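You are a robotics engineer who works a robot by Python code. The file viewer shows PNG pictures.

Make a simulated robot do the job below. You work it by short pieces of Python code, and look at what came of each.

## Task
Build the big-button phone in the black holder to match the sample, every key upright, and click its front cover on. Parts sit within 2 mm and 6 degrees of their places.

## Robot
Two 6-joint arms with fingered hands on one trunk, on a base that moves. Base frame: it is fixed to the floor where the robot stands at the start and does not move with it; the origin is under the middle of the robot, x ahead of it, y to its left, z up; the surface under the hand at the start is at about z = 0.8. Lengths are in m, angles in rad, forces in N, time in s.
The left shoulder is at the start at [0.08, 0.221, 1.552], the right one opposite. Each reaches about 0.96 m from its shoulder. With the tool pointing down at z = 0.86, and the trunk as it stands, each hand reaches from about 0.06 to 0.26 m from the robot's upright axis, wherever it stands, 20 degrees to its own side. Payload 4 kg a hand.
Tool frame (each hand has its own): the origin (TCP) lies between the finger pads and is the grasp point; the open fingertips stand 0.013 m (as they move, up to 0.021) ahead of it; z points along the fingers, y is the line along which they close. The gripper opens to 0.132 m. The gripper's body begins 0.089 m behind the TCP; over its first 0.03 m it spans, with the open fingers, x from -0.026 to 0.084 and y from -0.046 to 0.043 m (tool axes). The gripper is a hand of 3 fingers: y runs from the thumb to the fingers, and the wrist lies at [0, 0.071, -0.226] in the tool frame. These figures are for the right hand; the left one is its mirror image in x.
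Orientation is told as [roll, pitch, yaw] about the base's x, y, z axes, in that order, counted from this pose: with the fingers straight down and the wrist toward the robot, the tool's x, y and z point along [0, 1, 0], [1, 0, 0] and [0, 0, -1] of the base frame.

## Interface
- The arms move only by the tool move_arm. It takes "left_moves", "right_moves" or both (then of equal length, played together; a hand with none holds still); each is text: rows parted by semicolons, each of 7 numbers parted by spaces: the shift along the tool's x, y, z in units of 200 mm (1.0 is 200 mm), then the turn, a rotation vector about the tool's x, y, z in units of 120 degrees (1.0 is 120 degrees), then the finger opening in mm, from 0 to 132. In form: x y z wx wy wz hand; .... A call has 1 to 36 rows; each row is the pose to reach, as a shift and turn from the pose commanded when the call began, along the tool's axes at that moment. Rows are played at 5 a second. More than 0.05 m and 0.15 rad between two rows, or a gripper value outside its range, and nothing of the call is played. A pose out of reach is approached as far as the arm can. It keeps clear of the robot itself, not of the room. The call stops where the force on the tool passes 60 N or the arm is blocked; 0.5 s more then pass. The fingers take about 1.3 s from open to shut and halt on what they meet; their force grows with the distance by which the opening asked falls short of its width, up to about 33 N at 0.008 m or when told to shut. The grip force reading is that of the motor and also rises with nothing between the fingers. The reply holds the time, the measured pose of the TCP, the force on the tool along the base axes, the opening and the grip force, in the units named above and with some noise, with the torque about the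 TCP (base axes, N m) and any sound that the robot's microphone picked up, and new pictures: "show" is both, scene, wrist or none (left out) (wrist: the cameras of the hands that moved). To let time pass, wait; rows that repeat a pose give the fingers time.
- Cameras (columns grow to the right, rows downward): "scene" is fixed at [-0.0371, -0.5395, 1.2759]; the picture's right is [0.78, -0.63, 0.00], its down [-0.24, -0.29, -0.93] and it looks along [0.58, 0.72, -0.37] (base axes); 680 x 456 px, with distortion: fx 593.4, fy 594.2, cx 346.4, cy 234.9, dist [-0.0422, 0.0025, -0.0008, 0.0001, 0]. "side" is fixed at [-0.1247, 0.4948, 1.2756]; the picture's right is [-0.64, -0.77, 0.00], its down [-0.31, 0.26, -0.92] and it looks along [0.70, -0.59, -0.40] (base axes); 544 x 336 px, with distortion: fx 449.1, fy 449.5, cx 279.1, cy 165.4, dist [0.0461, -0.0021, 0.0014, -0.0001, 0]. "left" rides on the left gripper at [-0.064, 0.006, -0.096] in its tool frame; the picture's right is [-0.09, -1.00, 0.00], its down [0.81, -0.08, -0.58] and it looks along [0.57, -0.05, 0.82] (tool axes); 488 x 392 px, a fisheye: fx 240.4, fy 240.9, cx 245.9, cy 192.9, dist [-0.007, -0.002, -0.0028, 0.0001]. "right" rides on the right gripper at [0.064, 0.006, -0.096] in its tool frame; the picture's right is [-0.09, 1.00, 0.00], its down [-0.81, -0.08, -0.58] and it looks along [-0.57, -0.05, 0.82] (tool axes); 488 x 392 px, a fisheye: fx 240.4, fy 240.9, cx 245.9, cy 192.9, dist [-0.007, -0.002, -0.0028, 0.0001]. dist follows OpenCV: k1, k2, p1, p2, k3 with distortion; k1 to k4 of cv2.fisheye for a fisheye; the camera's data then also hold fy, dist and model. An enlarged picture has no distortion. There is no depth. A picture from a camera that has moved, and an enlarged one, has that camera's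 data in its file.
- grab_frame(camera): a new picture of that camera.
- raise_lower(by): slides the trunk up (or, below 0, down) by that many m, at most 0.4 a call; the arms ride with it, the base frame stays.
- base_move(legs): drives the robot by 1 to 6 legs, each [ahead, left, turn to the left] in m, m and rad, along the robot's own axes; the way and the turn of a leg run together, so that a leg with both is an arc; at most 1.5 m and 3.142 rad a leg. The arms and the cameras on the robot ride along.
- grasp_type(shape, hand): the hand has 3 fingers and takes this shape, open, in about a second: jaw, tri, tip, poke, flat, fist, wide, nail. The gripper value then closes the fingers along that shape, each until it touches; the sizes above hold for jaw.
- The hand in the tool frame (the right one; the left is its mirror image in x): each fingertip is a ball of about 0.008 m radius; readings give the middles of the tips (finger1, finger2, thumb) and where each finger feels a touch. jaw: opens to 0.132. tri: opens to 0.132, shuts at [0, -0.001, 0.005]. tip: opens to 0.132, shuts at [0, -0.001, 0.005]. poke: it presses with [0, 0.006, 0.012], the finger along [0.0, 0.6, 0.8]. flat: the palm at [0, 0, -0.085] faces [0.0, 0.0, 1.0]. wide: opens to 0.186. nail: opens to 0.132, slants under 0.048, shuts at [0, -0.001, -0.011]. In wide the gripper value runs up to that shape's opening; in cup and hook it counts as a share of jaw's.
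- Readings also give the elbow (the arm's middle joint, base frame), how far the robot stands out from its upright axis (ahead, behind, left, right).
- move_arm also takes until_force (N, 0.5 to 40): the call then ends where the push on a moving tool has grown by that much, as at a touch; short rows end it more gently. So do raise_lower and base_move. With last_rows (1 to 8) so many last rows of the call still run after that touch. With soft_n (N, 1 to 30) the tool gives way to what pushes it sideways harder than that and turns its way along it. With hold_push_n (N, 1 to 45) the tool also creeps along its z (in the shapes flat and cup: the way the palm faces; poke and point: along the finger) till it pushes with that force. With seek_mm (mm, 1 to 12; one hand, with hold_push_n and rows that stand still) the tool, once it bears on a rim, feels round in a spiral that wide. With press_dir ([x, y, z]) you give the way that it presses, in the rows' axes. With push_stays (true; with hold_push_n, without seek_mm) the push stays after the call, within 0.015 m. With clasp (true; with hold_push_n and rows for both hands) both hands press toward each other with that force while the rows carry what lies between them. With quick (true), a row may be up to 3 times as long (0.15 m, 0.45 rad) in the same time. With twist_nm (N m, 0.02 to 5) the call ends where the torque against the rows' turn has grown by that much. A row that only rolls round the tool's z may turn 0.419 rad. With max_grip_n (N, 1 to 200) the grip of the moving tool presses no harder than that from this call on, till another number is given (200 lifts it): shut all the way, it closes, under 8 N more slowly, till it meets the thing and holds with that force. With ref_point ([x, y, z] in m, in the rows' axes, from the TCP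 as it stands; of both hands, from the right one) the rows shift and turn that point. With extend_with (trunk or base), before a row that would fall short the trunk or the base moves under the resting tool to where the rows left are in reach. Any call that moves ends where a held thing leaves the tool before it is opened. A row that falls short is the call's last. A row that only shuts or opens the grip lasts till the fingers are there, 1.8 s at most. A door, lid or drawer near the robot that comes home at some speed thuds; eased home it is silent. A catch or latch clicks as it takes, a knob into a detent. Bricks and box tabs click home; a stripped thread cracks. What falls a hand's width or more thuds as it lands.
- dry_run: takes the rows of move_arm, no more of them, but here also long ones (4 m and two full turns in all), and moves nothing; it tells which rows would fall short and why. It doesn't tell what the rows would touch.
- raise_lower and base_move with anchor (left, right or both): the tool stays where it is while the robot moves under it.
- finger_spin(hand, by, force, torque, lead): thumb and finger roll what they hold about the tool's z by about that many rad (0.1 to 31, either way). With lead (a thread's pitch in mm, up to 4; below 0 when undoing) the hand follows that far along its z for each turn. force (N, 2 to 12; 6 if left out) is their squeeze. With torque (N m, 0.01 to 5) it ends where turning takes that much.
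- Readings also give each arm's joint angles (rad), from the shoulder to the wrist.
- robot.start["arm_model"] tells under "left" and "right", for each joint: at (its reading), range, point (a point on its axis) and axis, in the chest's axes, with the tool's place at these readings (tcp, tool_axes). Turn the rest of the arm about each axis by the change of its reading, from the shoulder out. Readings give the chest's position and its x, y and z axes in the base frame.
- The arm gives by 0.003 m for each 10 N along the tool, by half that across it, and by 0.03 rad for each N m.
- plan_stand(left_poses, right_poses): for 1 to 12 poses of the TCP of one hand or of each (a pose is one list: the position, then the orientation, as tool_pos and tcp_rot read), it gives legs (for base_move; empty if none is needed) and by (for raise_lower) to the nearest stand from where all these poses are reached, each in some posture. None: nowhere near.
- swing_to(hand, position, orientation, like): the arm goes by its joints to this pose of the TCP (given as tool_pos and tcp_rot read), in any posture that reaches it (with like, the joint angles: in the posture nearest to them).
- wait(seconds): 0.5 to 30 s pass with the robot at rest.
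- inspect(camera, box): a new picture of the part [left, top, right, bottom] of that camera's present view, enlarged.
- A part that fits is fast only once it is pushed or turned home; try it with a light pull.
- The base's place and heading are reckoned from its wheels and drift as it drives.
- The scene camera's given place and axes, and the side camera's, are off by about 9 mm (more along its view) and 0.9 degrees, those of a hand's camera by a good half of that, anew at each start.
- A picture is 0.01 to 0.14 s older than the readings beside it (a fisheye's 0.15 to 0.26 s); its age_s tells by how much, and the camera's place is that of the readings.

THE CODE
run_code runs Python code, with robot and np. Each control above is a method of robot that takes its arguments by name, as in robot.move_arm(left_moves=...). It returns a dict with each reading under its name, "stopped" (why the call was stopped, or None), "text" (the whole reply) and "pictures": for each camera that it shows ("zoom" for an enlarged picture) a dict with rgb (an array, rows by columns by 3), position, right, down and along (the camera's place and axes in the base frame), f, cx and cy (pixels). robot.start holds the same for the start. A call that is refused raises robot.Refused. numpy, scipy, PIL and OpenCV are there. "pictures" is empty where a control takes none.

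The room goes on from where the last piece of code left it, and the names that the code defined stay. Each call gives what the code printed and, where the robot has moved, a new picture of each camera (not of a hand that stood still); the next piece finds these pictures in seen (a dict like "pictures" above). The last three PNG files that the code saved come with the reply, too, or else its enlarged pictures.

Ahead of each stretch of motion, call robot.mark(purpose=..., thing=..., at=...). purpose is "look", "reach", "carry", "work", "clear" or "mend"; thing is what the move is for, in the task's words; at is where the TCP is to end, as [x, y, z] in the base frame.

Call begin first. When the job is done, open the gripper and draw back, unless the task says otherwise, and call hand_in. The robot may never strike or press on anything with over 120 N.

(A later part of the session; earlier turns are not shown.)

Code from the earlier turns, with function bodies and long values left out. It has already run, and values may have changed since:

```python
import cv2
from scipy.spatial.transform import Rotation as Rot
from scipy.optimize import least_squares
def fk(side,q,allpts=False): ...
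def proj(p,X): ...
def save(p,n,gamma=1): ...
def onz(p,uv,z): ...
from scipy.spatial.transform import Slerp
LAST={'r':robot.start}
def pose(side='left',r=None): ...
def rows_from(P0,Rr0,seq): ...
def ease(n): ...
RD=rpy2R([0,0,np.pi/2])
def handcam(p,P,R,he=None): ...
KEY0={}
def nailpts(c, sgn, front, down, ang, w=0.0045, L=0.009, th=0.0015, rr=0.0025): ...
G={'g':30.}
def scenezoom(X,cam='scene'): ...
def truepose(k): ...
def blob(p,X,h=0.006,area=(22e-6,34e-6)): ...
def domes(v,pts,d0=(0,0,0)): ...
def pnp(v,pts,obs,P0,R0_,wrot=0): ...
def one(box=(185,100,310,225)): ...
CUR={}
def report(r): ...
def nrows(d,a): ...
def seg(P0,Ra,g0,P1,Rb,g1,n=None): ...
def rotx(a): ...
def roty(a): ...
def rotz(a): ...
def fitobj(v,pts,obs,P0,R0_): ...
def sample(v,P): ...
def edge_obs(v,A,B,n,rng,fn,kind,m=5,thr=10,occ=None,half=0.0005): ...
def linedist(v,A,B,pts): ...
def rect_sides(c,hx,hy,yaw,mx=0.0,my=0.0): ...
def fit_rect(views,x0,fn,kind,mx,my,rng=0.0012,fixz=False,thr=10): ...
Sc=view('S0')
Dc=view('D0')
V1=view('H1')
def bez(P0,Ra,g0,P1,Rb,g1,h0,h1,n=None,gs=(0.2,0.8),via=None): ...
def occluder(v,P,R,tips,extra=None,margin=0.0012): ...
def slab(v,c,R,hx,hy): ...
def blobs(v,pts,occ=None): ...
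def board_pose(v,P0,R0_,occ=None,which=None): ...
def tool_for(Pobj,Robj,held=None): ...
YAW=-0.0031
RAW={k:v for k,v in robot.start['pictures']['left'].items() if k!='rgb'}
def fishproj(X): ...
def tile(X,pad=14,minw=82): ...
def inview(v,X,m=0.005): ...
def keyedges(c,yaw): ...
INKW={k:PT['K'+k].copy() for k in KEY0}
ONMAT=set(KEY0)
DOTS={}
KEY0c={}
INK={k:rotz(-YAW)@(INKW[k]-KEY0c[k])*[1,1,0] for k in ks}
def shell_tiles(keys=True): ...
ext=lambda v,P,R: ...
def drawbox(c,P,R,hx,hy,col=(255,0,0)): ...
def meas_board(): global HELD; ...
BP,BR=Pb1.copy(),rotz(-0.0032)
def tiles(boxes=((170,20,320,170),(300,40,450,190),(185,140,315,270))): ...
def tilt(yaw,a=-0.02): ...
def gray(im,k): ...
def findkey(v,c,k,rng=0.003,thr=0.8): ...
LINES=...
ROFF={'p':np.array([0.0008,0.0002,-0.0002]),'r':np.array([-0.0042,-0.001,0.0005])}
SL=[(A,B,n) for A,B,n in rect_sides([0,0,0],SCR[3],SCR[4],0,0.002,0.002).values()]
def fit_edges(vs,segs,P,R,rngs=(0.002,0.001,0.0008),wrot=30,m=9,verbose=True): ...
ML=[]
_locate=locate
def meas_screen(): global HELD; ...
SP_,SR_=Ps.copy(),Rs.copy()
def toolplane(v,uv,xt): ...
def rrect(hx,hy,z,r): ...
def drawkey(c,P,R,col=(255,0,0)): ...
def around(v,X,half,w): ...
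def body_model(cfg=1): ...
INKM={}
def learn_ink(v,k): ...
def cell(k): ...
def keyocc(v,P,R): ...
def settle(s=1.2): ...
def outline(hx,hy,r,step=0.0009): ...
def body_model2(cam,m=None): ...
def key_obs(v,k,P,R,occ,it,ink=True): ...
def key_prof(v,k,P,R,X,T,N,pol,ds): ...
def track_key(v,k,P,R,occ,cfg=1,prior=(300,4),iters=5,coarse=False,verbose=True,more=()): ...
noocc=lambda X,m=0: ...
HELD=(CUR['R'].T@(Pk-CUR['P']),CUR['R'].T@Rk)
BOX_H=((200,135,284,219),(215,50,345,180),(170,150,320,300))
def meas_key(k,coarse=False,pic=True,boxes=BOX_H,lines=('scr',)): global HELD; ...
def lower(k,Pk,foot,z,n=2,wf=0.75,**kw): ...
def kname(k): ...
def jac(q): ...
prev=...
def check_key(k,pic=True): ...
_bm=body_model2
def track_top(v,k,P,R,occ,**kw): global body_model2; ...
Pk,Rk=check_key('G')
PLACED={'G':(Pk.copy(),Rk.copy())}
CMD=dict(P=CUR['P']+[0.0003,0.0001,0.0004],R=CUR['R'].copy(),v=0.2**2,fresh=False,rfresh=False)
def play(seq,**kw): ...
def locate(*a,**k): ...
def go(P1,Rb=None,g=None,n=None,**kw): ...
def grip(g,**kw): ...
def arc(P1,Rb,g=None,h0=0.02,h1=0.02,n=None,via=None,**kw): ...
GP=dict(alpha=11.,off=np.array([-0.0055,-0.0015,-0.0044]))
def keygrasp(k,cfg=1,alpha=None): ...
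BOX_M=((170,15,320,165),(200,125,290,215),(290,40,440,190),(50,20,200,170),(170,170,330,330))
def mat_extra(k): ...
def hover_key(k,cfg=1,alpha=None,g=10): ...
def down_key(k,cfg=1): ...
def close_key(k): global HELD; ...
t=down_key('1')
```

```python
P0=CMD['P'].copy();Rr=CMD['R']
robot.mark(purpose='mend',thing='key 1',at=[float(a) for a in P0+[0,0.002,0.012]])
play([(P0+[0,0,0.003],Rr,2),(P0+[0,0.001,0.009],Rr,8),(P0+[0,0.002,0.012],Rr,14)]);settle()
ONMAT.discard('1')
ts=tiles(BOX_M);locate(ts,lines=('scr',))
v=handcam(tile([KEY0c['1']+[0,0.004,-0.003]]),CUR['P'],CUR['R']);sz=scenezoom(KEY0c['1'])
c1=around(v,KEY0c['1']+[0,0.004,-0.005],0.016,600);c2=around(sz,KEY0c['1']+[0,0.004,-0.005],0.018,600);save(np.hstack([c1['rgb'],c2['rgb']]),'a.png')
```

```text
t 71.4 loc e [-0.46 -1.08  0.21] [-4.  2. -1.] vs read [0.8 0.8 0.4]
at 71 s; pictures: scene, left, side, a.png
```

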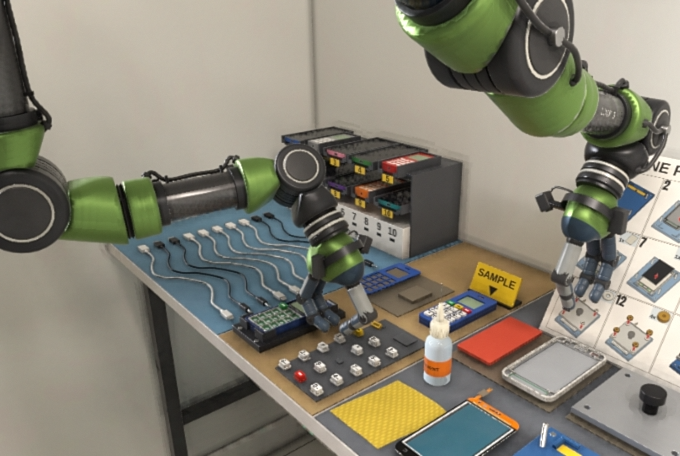

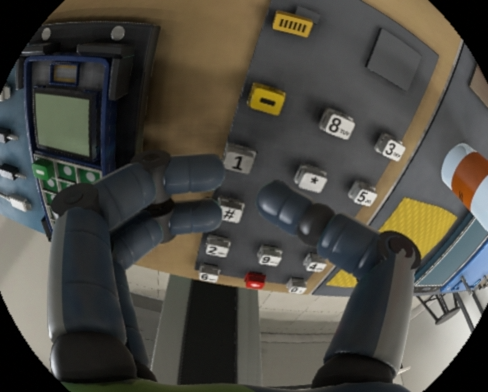

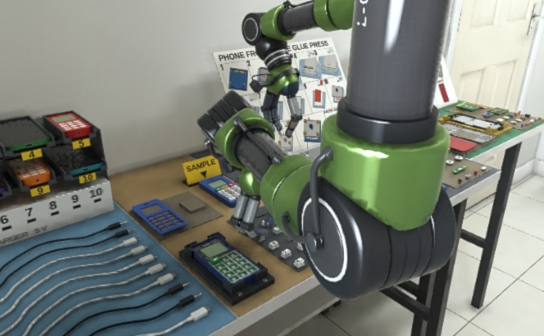

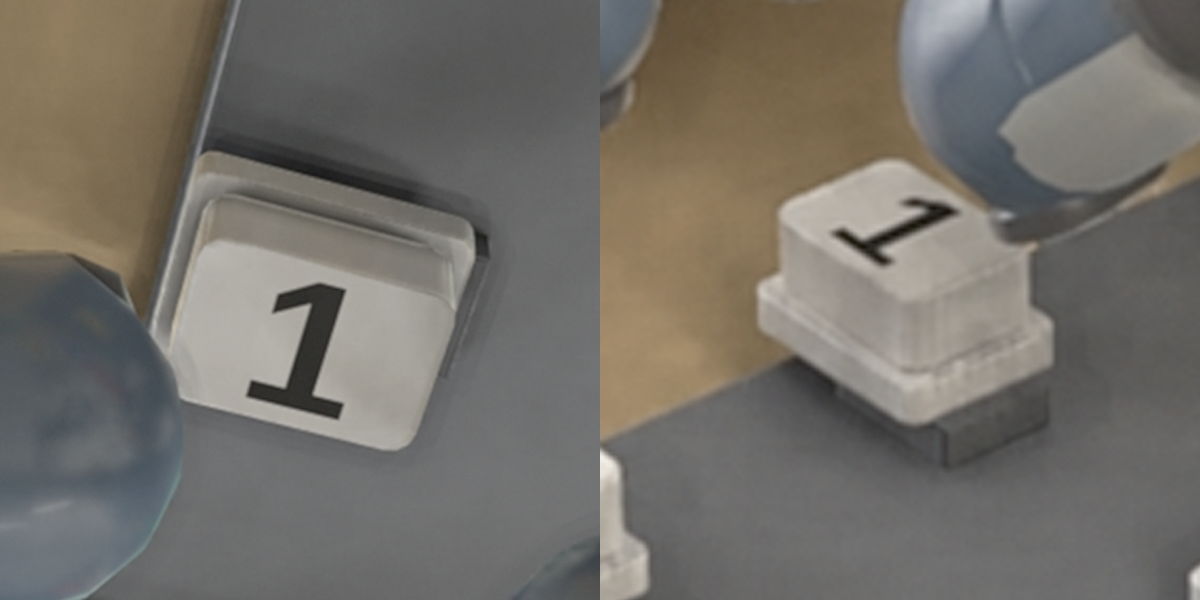

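```python
occ=occluder(v,CUR['P'],CUR['R'],LAST['r']['left_fingertips'],margin=0.0004)
c=KEY0c['1']+[0,0.003,0];uv=findkey(v,c,'1',0.004,thr=0.6);c=onz(v,uv,c[2])-INK['1']
Pk,Rk=track_key(v,'1',c,rotz(YAW),occ,coarse=True)
KYAW={k:YAW for k in KEY0};KEY0c['1']=onz(v,proj(v,Pk)[0],KEY0c['1'][2]);KYAW['1']=Rot.from_matrix(Rk).as_rotvec()[2];print(KEY0c['1'],np.degrees(KYAW['1']))
GP.update(tilt=np.radians(-4),off=np.array([-0.0055,-0.0012,-0.0053]))
def keygrasp(k,cfg=1,alpha=None):
    R=rotz(KYAW[k]+cfg*np.radians(alpha or GP['alpha']))@rotx(GP['tilt'])@RD
    return KEY0c[k]-R@(GP['off']*[cfg,1,1]),R
def down_key(k,cfg=1,turn=None,dy=0,g=None,n=3):
    Rg=CMD['R'] if turn is None else turn
    Pg=KEY0c[k]-Rg@(GP['off']*[cfg,1,1]+[0,dy,0])
    robot.mark(purpose='reach',thing=kname(k),at=[float(a) for a in Pg]);go(Pg,Rg,g,n=n);settle()
    ts=tiles(BOX_M);locate(ts,lines=('scr',));t=CUR['R'].T@(KEY0c[k]-CUR['P']);print('  key in tool',np.round(t*1000,2));return t
t=down_key('1',turn=keygrasp('1')[1],dy=0.0005,g=11,n=4)
sz=scenezoom(KEY0c['1']);save(around(sz,KEY0c['1'],0.02,600),'a.png')
```

```text
key 1 [431.72  65.56 815.36] deg [ 0.2 -0.7 -0.1] n [182] res [0.2  0.63]
[0.4319 0.0656 0.8158] -0.27242486327067666
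  t 73.8 loc e [ 0.15 -0.3   0.11] [0. 2. 0.] vs read [0.3 0.1 0.4]
  key in tool [-5.4  -0.37 -5.22]
at 74 s; pictures: scene, left, side, a.png
```

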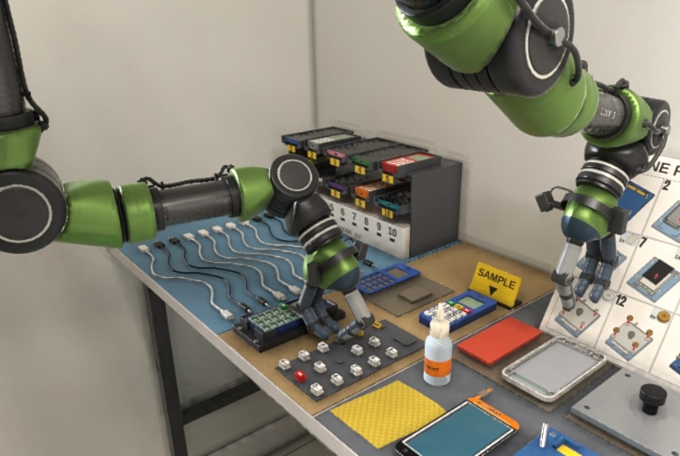

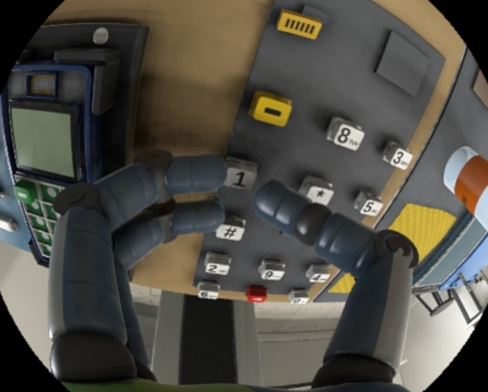

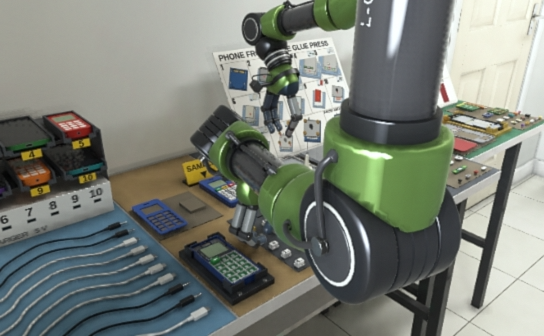

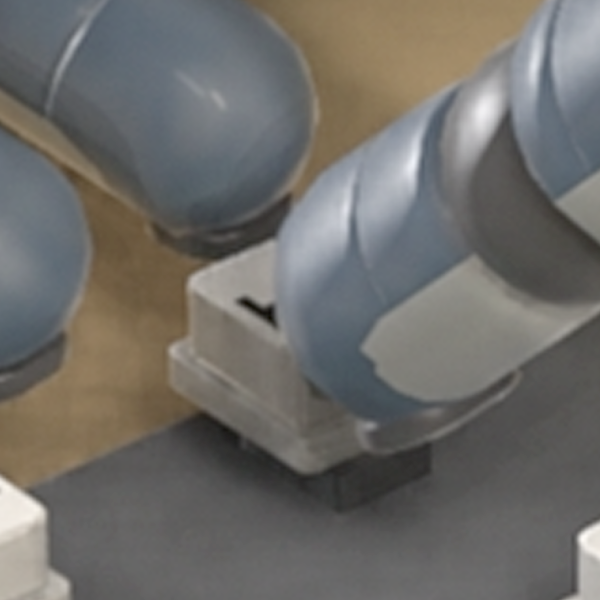

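```python
print(LAST['r']['left_fingertips'],LAST['r']['left_grip_width'])
sz=scenezoom(KEY0c['1']);Hk=handcam(one((170,130,252,212)),CUR['P'],CUR['R'])
tp=np.array(LAST['r']['left_fingertips']);F=np.array([-0.012,tp[:2,1].mean(),tp[:2,2].mean()])
def gridpts(c,col=(255,0,0)):
    for fw in(0.003,0.005,0.007):
        for dn in(0.005,0.006,0.007,0.008):
            pts=np.array([F+[0.0045,-fw,dn]])
            cv2.circle(c['rgb'],tuple(int(a) for a in proj(c,CUR['P']+pts@CUR['R'].T)[0]),2,col,-1)
ims=[]
for vv in(sz,Hk):
    c=around(vv,CUR['P']+CUR['R']@(F+[0,-0.002,0.005]),0.011,660);ims.append(c['rgb'].copy())
    cv2.polylines(c['rgb'],[proj(c,CUR['P']+nailpts(F,-1,0.006,0.0063,-0.22,w=0.0047,L=0.0085,rr=0.002)@CUR['R'].T).astype(np.int32)],True,(0,255,0),1);drawkey(c,KEY0c['1'],rotz(KYAW['1']));ims[-1]=c['rgb']
save(np.hstack(ims),'a.png')
```

```text
[[-0.0118, 0.0139, -0.0104], [0.0121, 0.0144, -0.0106], [0.0006, -0.0145, -0.0115]] 0.0108
at 74 s; pictures: a.png
```

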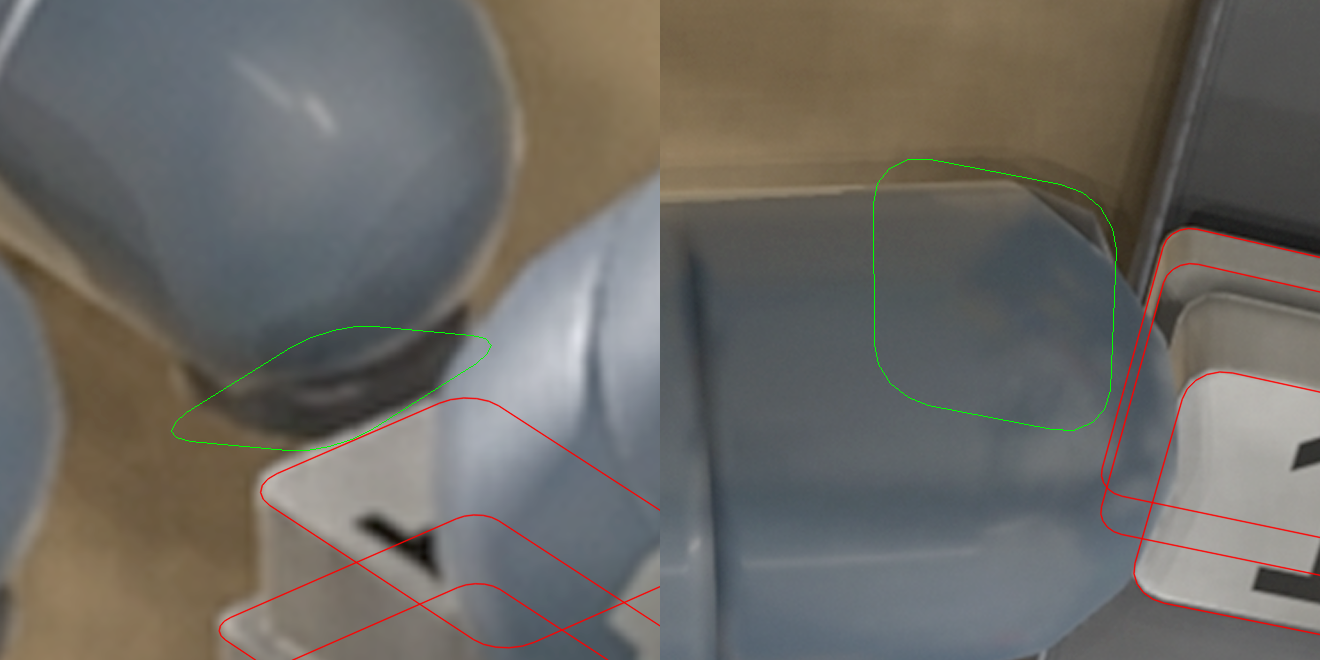

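```python
def close_key(k):
    global HELD
    grip(2,max_grip_n=3);settle(0.6);r=LAST['r'];print('  tips',r['left_fingertips'],'touch',r.get('left_touch'),'F',r['left_mean force'],r['left_gripper_force'],r['left_grip_width'])
    v=handcam(one(BOX_H[0]),CUR['P'],CUR['R']);occ=occluder(v,CUR['P'],CUR['R'],r['left_fingertips'],margin=0.0004)
    Pk,Rk=track_key(v,k,KEY0c[k].copy(),rotz(KYAW[k]),occ,coarse=True);HELD=(CUR['R'].T@(Pk-CUR['P']),CUR['R'].T@Rk);print('  held',np.round(HELD[0]*1000,2))
    cc=around(v,Pk-[0,0,0.004],0.013,400);drawkey(cc,Pk,Rk);sz=scenezoom(Pk);c2=around(sz,Pk-[0,0,0.003],0.018,400);save(np.hstack([cc['rgb'],c2['rgb']]),'a.png')
close_key('1')
```

```text
tips [[-0.0113, 0.0104, -0.0092], [0.012, 0.0062, -0.0123], [0.0, -0.01, -0.0113]] touch [[-0.0069, 0.0058, -0.0016], None, [-0.0048, -0.0073, -0.0025]] F [-0.29, 0.22, 0.03] 3.5 0.001
key 1 [432.07  64.36 815.83] deg [ 0.6 -2.4  1.9] n [140] res [0.16 0.55]
  held [-5.28 -1.62 -5.17]
at 75 s; pictures: scene, left, side, a.png
```

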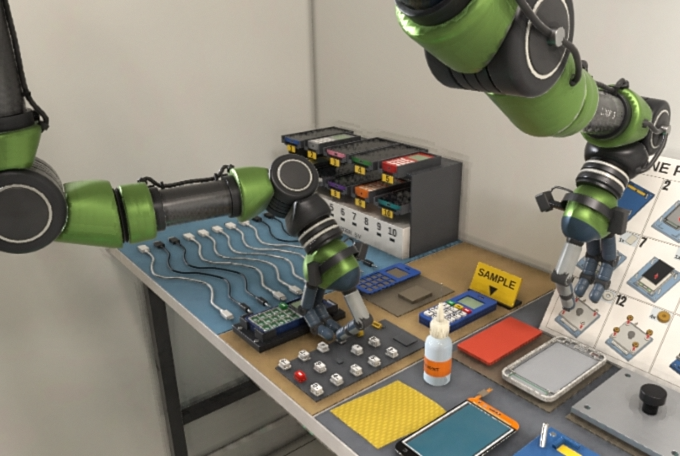

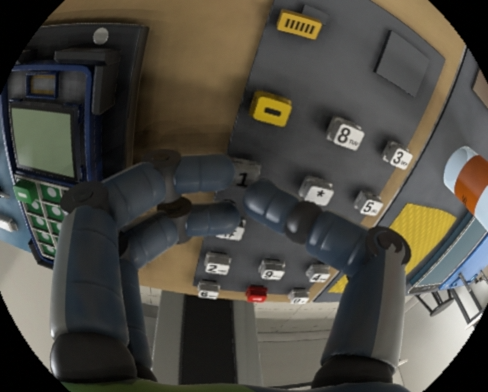

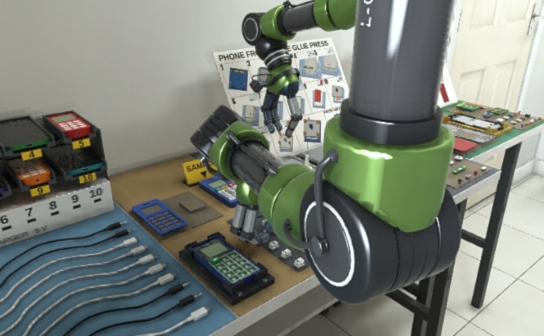

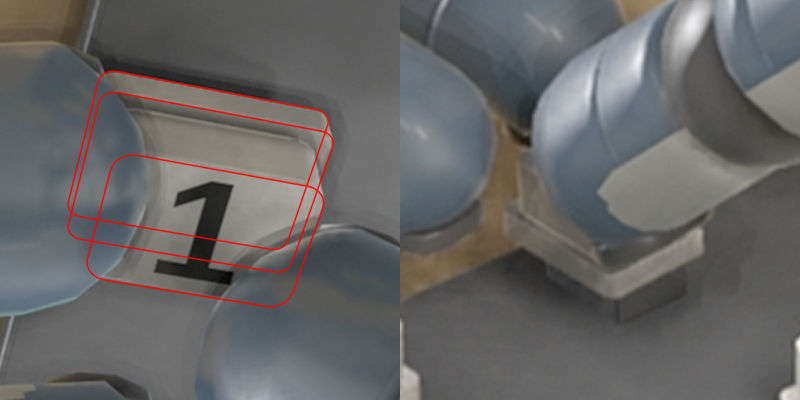

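```python
def add_placed(k,Pk,Rk):
    PLACED[k]=(Pk.copy(),Rk.copy());DOTS.pop(cell(k)[1],None)
def allocc(v,P,R):
    a=keyocc(v,P,R) if G['g']<5 else (lambda X,m=0:False)
    bs=[slab(v,c,Rk,0.005,0.007) for c,Rk in PLACED.values()]+[slab(v,c-[0,0,0.004],Rk,0.005,0.007) for c,Rk in PLACED.values()]
    return lambda X,m=0:a(X,m) or (X[2]<0.828 and any(b(X,m) for b in bs))
def carry_key(k,z=0.0095):
    ONMAT.discard(k);Pt,Rt=tool_for(cell(k)[0]+[0,0,z],BR)
    robot.mark(purpose='carry',thing=kname(k),at=[float(a) for a in Pt]);arc(Pt,Rt,h0=0.028,h1=0.018);settle()
    return meas_key(k,coarse=True)
def meas_key(k,coarse=False,top=False,pic=True):
    global HELD
    ts=tiles(BOX_H);locate(ts,allocc,lines=('scr',))
    v=handcam(ts[0],CUR['P'],CUR['R']);occ=occluder(v,CUR['P'],CUR['R'],LAST['r']['left_fingertips'],margin=0.0004)
    Pk,Rk=CUR['P']+CUR['R']@HELD[0],CUR['R']@HELD[1]
    if top:
        d=ink_shift(v,k,Pk,Rk,occ);print('  shift in hand',np.round(d*1000,2))
    else:
        Pk,Rk=track_key(v,k,Pk,Rk,occ,coarse=coarse,iters=6);HELD=(CUR['R'].T@(Pk-CUR['P']),CUR['R'].T@Rk)
    foot=Pk+Rk@[0,0,-0.0081];T=cell(k)[0]
    print('  held',np.round(HELD[0]*1000,2),'top off',np.round((Pk-T)*1000,2),'foot off',np.round((foot-T+[0,0,0.0081])*1000,2),'deg',np.round(np.degrees(Rot.from_matrix(Rk@BR.T).as_rotvec()),1))
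    cc=around(v,Pk-[0,0,0.004],0.015,400);drawkey(cc,Pk,Rk);sz=scenezoom(Pk);c2=around(sz,Pk-[0,0,0.003],0.022,400);save(np.hstack([cc['rgb'],c2['rgb']]),'a.png')
    return Pk,Rk,foot
def ink_shift(v,k,P,R,occ):
    o=key_obs(v,k,P,R,occ,0);m=(o['tags']=='ink')|(o['tags']=='top+')
    if m.sum()<6: return np.zeros(2)*np.nan
    N=o['N'][m][:,:2];d=o['d'][m];s=least_squares(lambda x:np.r_[(N@x-d)*1e4,x*300],np.zeros(2),loss='cauchy');return s.x
Pk,Rk,foot=carry_key('1');print(LAST['r'].get('left_touch'))
```

```text
t 79.3 loc e [1.04 0.56 0.26] [ 4. -4.  5.] vs read [-0.4 -0.1  0.6]
key 1 [395.78 179.03 840.06] deg [ 0.5 -0.7  0.5] n [140] res [0.2  0.61]
  held [-5.39 -1.61 -5.25] top off [1.13 0.61 9.86] foot off [1.23 0.68 9.86] deg [ 0.5 -0.7  0.5]
[[-0.0062, 0.0063, -0.0022], None, [-0.0045, -0.0083, -0.0016]]
at 79 s; pictures: scene, left, side, a.png
```

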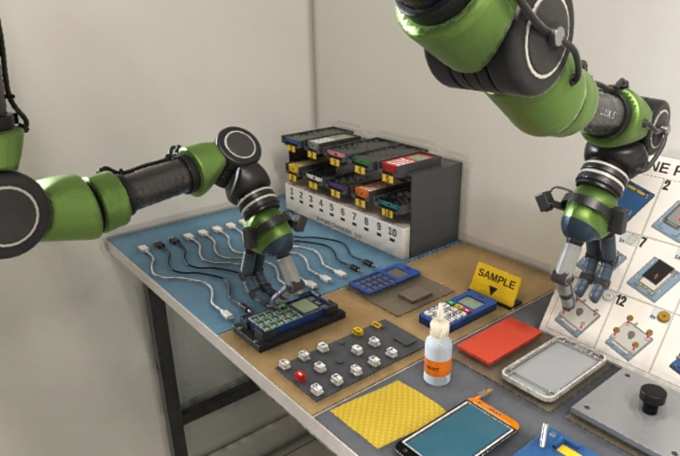

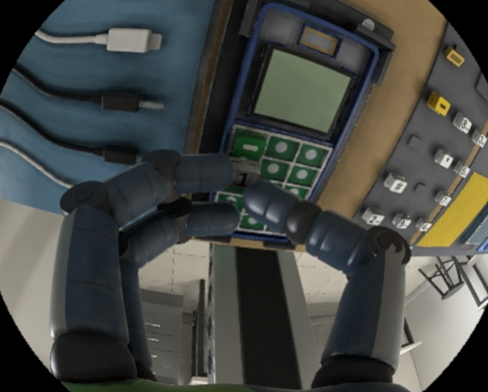

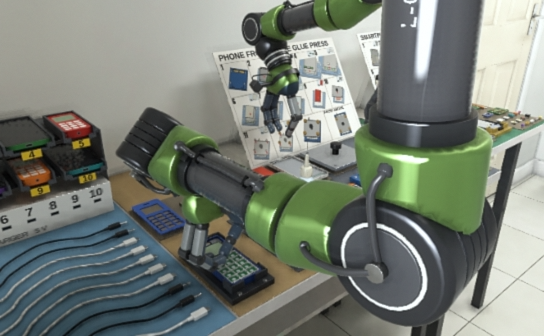

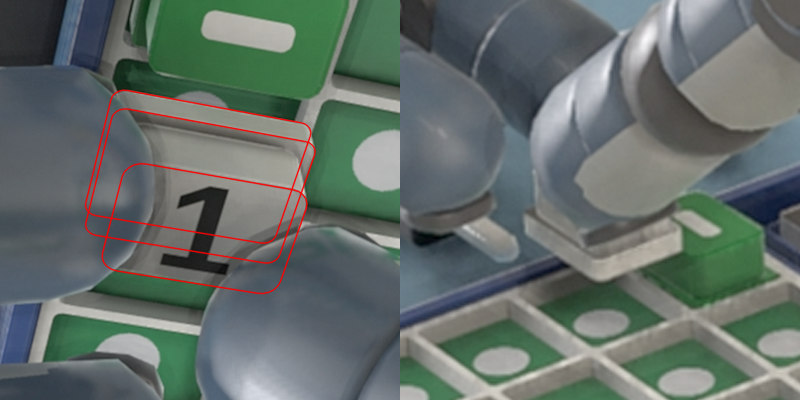

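```python
def key_off(k,P,R):
    Pk=P+R@HELD[0];foot=Pk+R@HELD[1]@[0,0,-0.0081];T=cell(k)[0]
    return np.r_[0.7*foot[:2]+0.3*Pk[:2]-T[:2],Pk[2]-T[2]]
def lower(k,z,n=3,R=None,bias=(0,0)):
    R=CMD['R'] if R is None else R;Rexp=CUR['R'] if R is CMD['R'] else R
    d=np.r_[bias,z]-key_off(k,CMD['P'],Rexp);P0=CMD['P'].copy()
    robot.mark(purpose='carry',thing=kname(k),at=[float(a) for a in P0+d]);print('  cmd',np.round(d*1000,2))
    sl=Slerp([0,1],Rot.from_matrix([CMD['R'],R]))
    play([(P0+d*[min(1,2*s),min(1,2*s),s],sl(min(1,2*s)).as_matrix() if R is not CMD['R'] else R,G['g']) for s in ease(n)]);settle()
    meas_key(k,top=True);o=key_off(k,CUR['P'],CUR['R']);print('  OFF',np.round(o*1000,2),'F',LAST['r']['left_mean force']);return o
o=lower('1',0.0028)
```

```text
cmd [-0.76 -0.42 -6.95]
  t 81.4 loc e [ 0.27 -0.19  0.07] [ 3. -1.  6.] vs read [ 1.2 -0.4  0.1]
  shift in hand [-0.03  0.  ]
  held [-5.39 -1.61 -5.25] top off [ 0.21 -0.23  2.86] foot off [ 0.3  -0.16  2.86] deg [ 0.5 -0.6  0.6]
  OFF [ 0.27 -0.18  2.86] F [0.04, -0.19, 0.09]
at 81 s; pictures: scene, left, side, a.png
```

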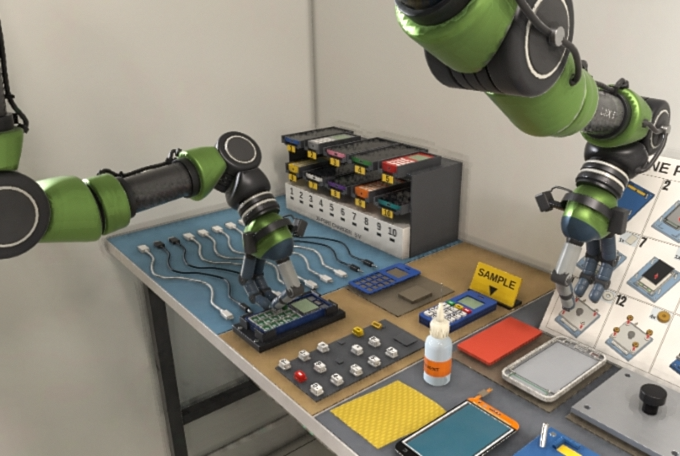

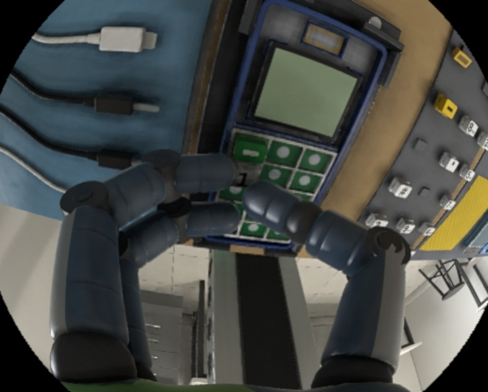

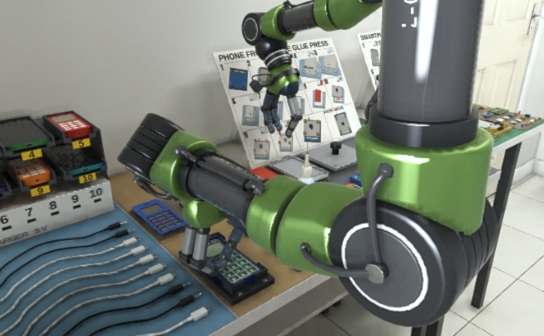

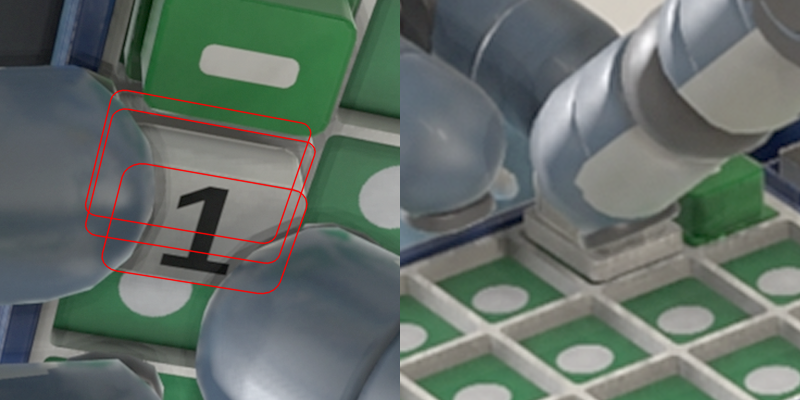

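```python
def check_key(k):
    ts=tiles(BOX_H);locate(ts,lambda v,P,R:(lambda X,m=0,a=slab(v,cell(k)[0],BR,0.006,0.008),b=allocc(v,P,R):a(X,m) or b(X,m)),lines=('scr',))
    v=handcam(ts[0],CUR['P'],CUR['R']);occ=occluder(v,CUR['P'],CUR['R'],LAST['r']['left_fingertips'],margin=0.0004)
    Pk,Rk=track_top(v,k,cell(k)[0].copy(),BR.copy(),occ)
    print('  placed',k,'off',np.round((Pk-cell(k)[0])*1000,2))
    cc=around(v,Pk-[0,0,0.004],0.015,400);drawkey(cc,cell(k)[0],BR);sz=scenezoom(Pk);c2=around(sz,Pk-[0,0,0.003],0.022,400);save(np.hstack([cc['rgb'],c2['rgb']]),'a.png')
    return Pk,Rk
def release(k,g=10):
    robot.mark(purpose='clear',thing=kname(k),at=[float(a) for a in CMD['P']]);grip(g);settle(0.6)
    Pk,Rk=check_key(k);add_placed(k,Pk,Rk);return Pk,Rk
Pk,Rk=release('1')
```

```text
t 83.0 loc e [0.23 0.   0.12] [ 3. -1.  3.] vs read [ 1.3 -0.3  0.2]
key 1 [394.24 178.21 830.74] deg [ 0.2 -1.4 -0.1] n [129] res [0.27 0.98]
  placed 1 off [-0.41 -0.21  0.54]
at 83 s; pictures: scene, left, side, a.png
```

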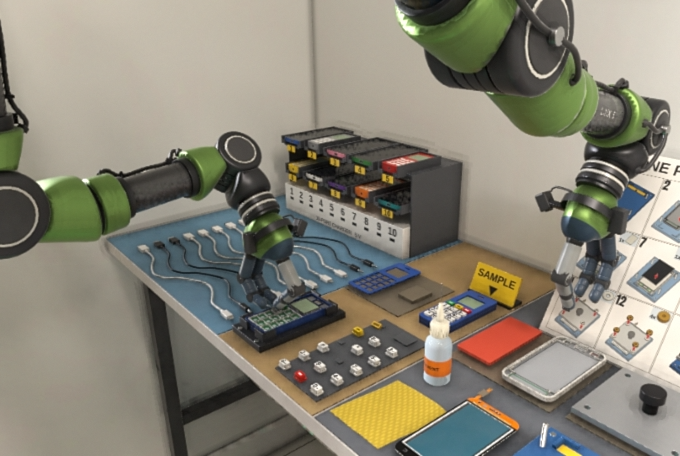

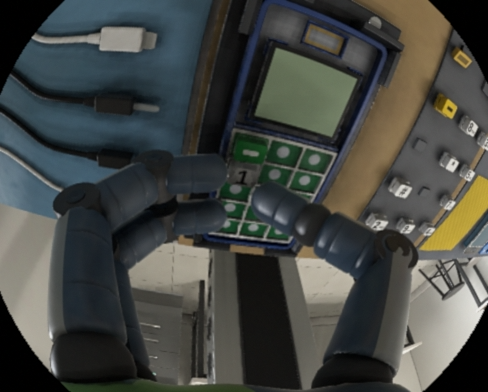

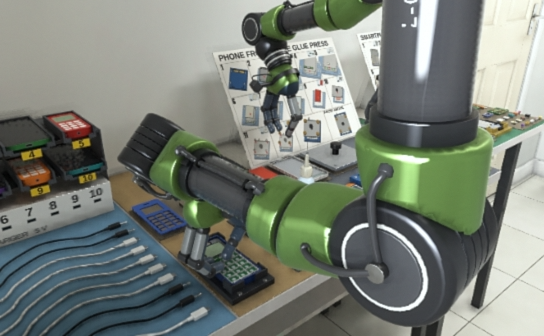

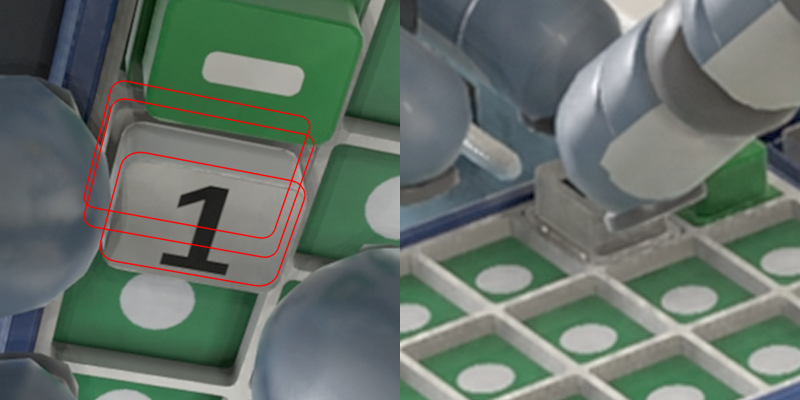

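```python
H=handcam(one((190,120,330,260)),CUR['P'],CUR['R']);occ=occluder(H,CUR['P'],CUR['R'],LAST['r']['left_fingertips'])
o=blobs(H,DOTS,occ);print({n:np.round((onz(H,uv,BP[2])-DOTS[n])[:2]*1000,2) for n,uv in o.items()})
sz=scenezoom(Pk);c2=around(sz,Pk+[0.004,0,-0.004],0.018,700);c3=around(sz,Pk+[0.004,0,-0.004],0.018,700);drawkey(c3,cell('1')[0]+[-0.0005,-0.0002,0],BR);drawkey(c3,PLACED['G'][0],BR)
save(np.hstack([c2['rgb'],c3['rgb']]),'a.png')
```

```text
{'dome01': array([-0.07, -0.07]), 'dome20': array([-0.27, -0.1 ]), 'dome32': array([-0.16, -0.02]), 'dome41': array([-0.21, -0.04]), 'dome42': array([-0.19, -0.  ])}
at 83 s; pictures: a.png
```

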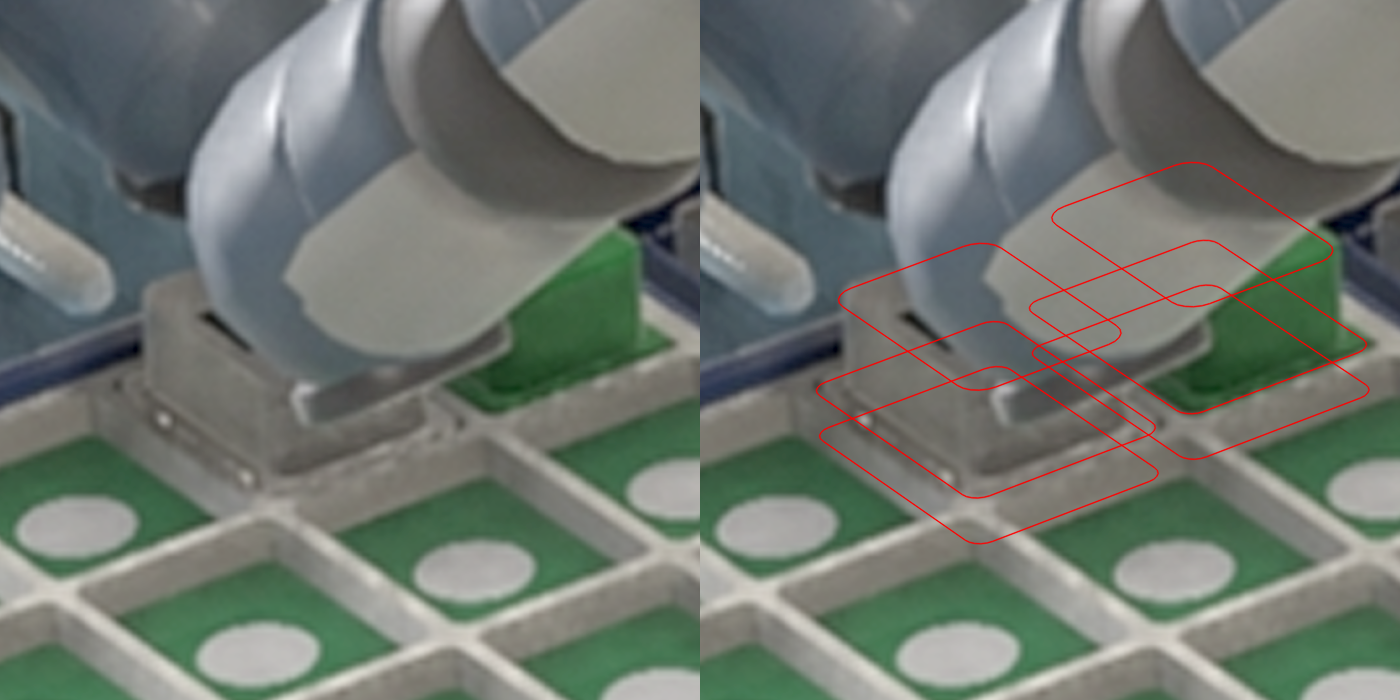

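```python
cam0=handcam(RAW,*ML[2]['meas'])['position'];k_=0.9935
SP_=cam0+(SP_-cam0)*k_;SL=[(A*k_,B*k_,n) for A,B,n in SL];print(SP_)
LINES['scr']=[(SP_+SR_@A,SP_+SR_@B,SR_@n,'lum',-1) for A,B,n in SL]
HVIEWS=[]
ts=tiles(BOX_H+((190,120,330,260),));locate(ts,allocc,lines=('scr',));HVIEWS.append((ts,dict(CUR),LAST['r']))
H=handcam(ts[-1],CUR['P'],CUR['R']);occ=occluder(H,CUR['P'],CUR['R'],LAST['r']['left_fingertips'],margin=0.0004)
o=blobs(H,DOTS,occ);print({n:np.round((onz(H,uv,BP[2])-DOTS[n])[:2]*1000,2) for n,uv in o.items()})
KZ=0.8305
for k in['G','1']:
    Pk,Rk=track_top(H if k=='G' else handcam(ts[0],CUR['P'],CUR['R']),k,cell(k)[0].copy(),BR.copy(),occ);print(np.round((Pk-cell(k)[0])*1000,2),np.round((onz(H,proj(H,Pk)[0],KZ)-cell(k)[0])*1000,2))
save(ts[-1],'a.png',.7)
```

```text
[0.4376 0.161  0.8254]
  t 83.0 loc e [0.58 0.06 0.32] [ 4. -0.  0.] vs read [ 1.6 -0.2  0.4]
{'dome01': array([0.02, 0.02]), 'dome20': array([-0.09, -0.05]), 'dome31': array([ 0.01, -0.1 ]), 'dome32': array([-0.02, -0.06]), 'dome41': array([-0. , -0.1]), 'dome42': array([-0.03, -0.09])}
key G [407.38 178.02 830.19] deg [-0.7  7.6  0.9] n [118] res [0.21 0.54]
[-0.28 -0.35 -0.31] [-0.12 -0.28  0.  ]
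key 1 [394.6  178.25 830.94] deg [ 0.3 -1.4 -0.3] n [129] res [0.27 0.94]
[-0.06 -0.17  0.44] [-0.35 -0.27  0.  ]
at 83 s; pictures: a.png
```

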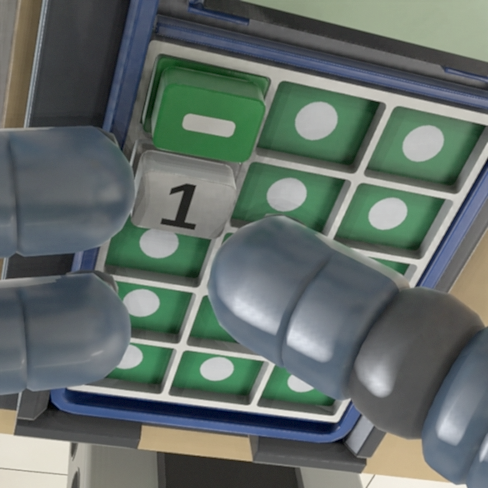

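```python
BIAS=np.array([0.0010,0.00055,0])
def arc_b(P1,R1,b,**kw):
    arc(np.array(P1)-b,R1,**kw);CMD['P']=CMD['P']+b;CUR['P']=CUR['P']+b
def hover_key(k,cfg=1,alpha=None,g=11):
    Pg,Rg=keygrasp(k,cfg,alpha);robot.mark(purpose='reach',thing=kname(k),at=[float(a) for a in Pg])
    arc_b(Pg+[0,0,0.008],Rg,-BIAS,g=g,h0=0.022,h1=0.02);settle()
    locate(tiles(BOX_M),lines=('scr',))
    v=handcam(tile([KEY0c[k]]),CUR['P'],CUR['R']);c=learn_ink(v,k);print('  key vs map',np.round((c-KEY0c[k])*1000,2),len(INKM[k]))
    assert np.abs(c-KEY0c[k]).max()<0.0009
def pick(k,cfg=1,alpha=None):
    print('PICK',k);hover_key(k,cfg,alpha)
    for i in range(4):
        t=down_key(k,cfg,n=3 if i==0 else 1);e=(t-GP['off']*[cfg,1,1])*1000
        if -0.7<e[2]<0.45 and abs(e[0])<1.2 and abs(e[1])<1.0: break
    else: raise RuntimeError('no good grasp pose')
    close_key(k);t=LAST['r'].get('left_touch');assert t and t[0 if cfg>0 else 1] and t[2],'no pinch'
    assert abs(HELD[0][1]+0.0015)<0.0012
    ang=Rot.from_matrix(CUR['R']@HELD[1]@rotz(-KYAW[k])).magnitude();assert ang<0.25,'key turned'
def carry_key(k,z=0.0095):
    ONMAT.discard(k);Pt,Rt=tool_for(cell(k)[0]+[0,0,z],BR)
    robot.mark(purpose='carry',thing=kname(k),at=[float(a) for a in Pt]);arc_b(Pt,Rt,BIAS,h0=0.028,h1=0.018);settle()
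    return meas_key(k,coarse=True)
def check_key(k):
    ts=tiles(BOX_H);locate(ts,lambda v,P,R:(lambda X,m=0,a=slab(v,cell(k)[0],BR,0.006,0.008),b=allocc(v,P,R):a(X,m) or b(X,m)),lines=('scr',))
    v=handcam(ts[0],CUR['P'],CUR['R']);occ=occluder(v,CUR['P'],CUR['R'],LAST['r']['left_fingertips'],margin=0.0004)
    Pk,Rk=track_top(v,k,cell(k)[0].copy(),BR.copy(),occ,prior=(300,60));Pk=onz(v,proj(v,Pk)[0],KZ)
    print('  placed',k,'off',np.round((Pk-cell(k)[0])*1000,2))
    cc=around(v,Pk-[0,0,0.004],0.015,400);drawkey(cc,cell(k)[0],BR);sz=scenezoom(Pk);c2=around(sz,Pk-[0,0,0.003],0.022,400);save(np.hstack([cc['rgb'],c2['rgb']]),'k%d.png'%len(PLACED))
    return Pk,Rk
def place(k,z=0.0025,tol=(0.42,0.36),zmin=1.2,zmax=3.2):
    Pk,Rk,foot=carry_key(k);R=None;dev=np.degrees(Rot.from_matrix(Rk@BR.T).as_rotvec())
    assert np.abs(dev).max()<14
    if abs(dev[2])>1.3 or np.abs(dev[:2]).max()>2.5: R=BR@HELD[1].T;print('  turning by',np.round(dev,1))
    for i in range(6):
        o=lower(k,z,n=3 if i==0 else 1,R=R if i==0 else None)*1000
        if abs(o[0])<tol[0] and abs(o[1])<tol[1] and zmin<o[2]<zmax: break
    else: raise RuntimeError('not aligned')
    Pk,Rk=release(k);assert np.abs(Pk-cell(k)[0]).max()<0.00062,'check seat'
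pick('4');place('4')
```

```text
PICK 4
  t 87.8 loc e [0.05 0.88 2.22] [1. 6. 2.] vs read [-0.9  2.   2.1]
  key vs map [-0.74 -0.25  0.  ] 161
  t 89.9 loc e [ 0.99  1.49 -0.69] [  1.   5. -14.] vs read [ 0.3  2.2 -0. ]
  key in tool [-4.24 -2.45 -5.93]
  t 91.6 loc e [ 0.59 -1.82  1.37] [1. 5. 8.] vs read [-0.   0.5  1.2]
  key in tool [-5.25  0.75 -4.08]
  t 93.6 loc e [ 0.89  1.28 -1.47] [  1.   3. -15.] vs read [-0.6  1.9 -0.5]
  key in tool [-4.39 -2.32 -6.71]
  t 95.1 loc e [ 0.86  1.32 -1.25] [  1.   5. -15.] vs read [-0.7  1.8 -0.2]
  key in tool [-4.4  -2.34 -6.49]
Traceback (most recent call last):
  File "code82", line 40, in <module>
    pick('4');place('4')
    ~~~~^^^^^
  File "code82", line 16, in pick
    else: raise RuntimeError('no good grasp pose')
          ^^^^^^^^^^^^^^^^^^^^^^^^^^^^^^^^^^^^^^^^
RuntimeError: no good grasp pose
at 95 s; pictures: scene, left, side, 425_zoom.png, 426_zoom.png, 427_zoom.png
```

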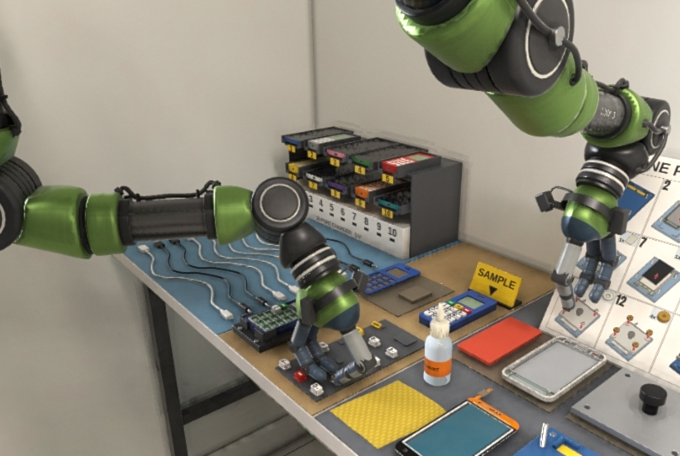

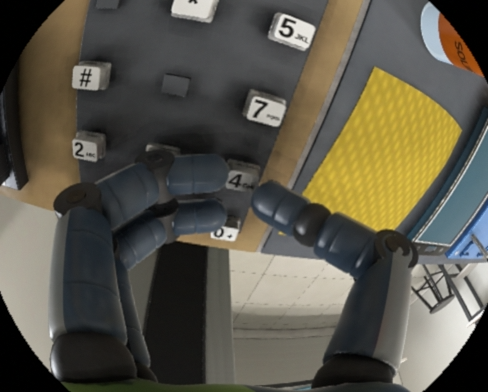

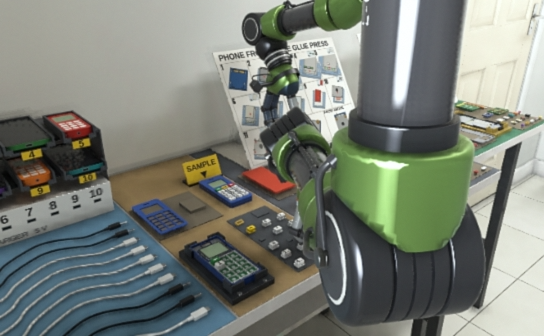

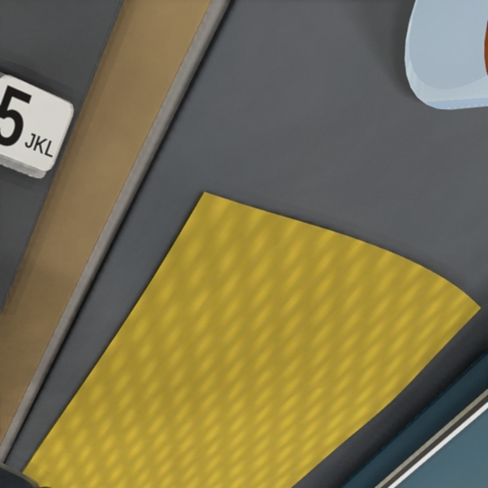

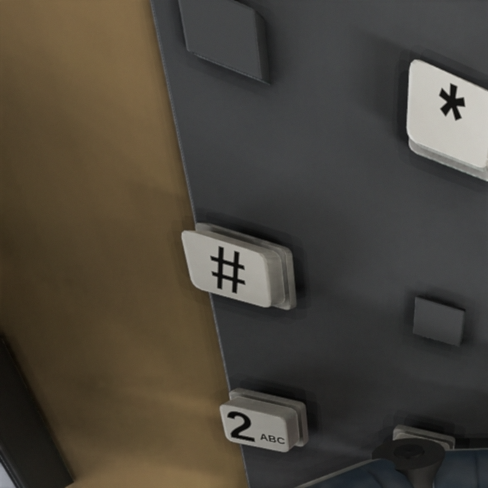

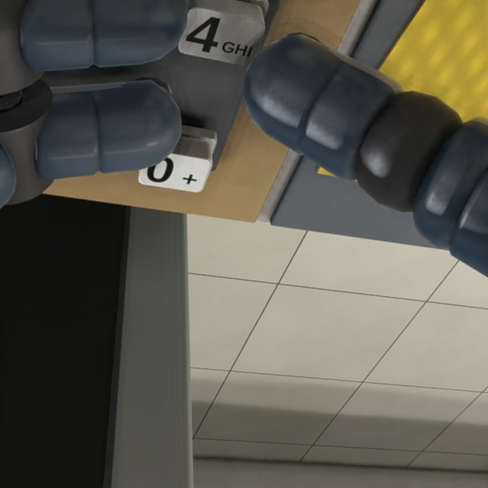

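```python
MATR=fit_rect([(Sc,['far','left']),(Dc,['far','right']),(V1,['left','near'])],[0.427,0.025,0.8038,0.104,0.0485,YAW],'yel',1,0.012,0.012,rng=0.002,fixz=True,thr=6)
ts=tiles(BOX_M);Pr,Rr=pose();Pr=Pr-ROFF['p']+[0,0.0005,0.0005];Rr=Rot.from_rotvec(-ROFF['r']).as_matrix()@Rr
for p in ts:
    v=handcam(p,Pr,Rr);occ=occluder(v,Pr,Rr,LAST['r']['left_fingertips']);out=[]
    for k in ONMAT:
        c=KEY0c[k]
        if inview(v,c,0.0045) and not occ(c,0.004):
            q=findkey(v,c,k,0.0025);out.append((k,None if q is None else np.round((onz(v,q,c[2])-INKW[k])[:2]*1000,2)))
    print(round(p['f']),out,[len(edge_obs(v,A,B,n,0.0025,fn,kind,m=7,occ=lambda X:occ(X,0.001) or not inview(v,X,0.002))) for A,B,n,fn,kind in LINES['scr']])
```

```text
[426.64  24.72 803.8  104.84  49.31  -2.99] med res 0.05 [('far', 4), ('left', 5), ('far', 5), ('right', 4), ('left', 9), ('near', 7)]
577 [('5', array([ 0.72, -0.24])), ('7', array([0.96, 0.44]))] [0, 0, 0, 0]
1253 [('4', array([ 0.26, -1.36]))] [0, 0, 0, 0]
422 [] [0, 0, 0, 0]
377 [('2', None), ('*', None), ('#', None)] [0, 0, 0, 0]
620 [('4', array([ 0.21, -1.86]))] [0, 0, 0, 0]
at 95 s; pictures: 431_zoom.png, 432_zoom.png, 433_zoom.png
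```

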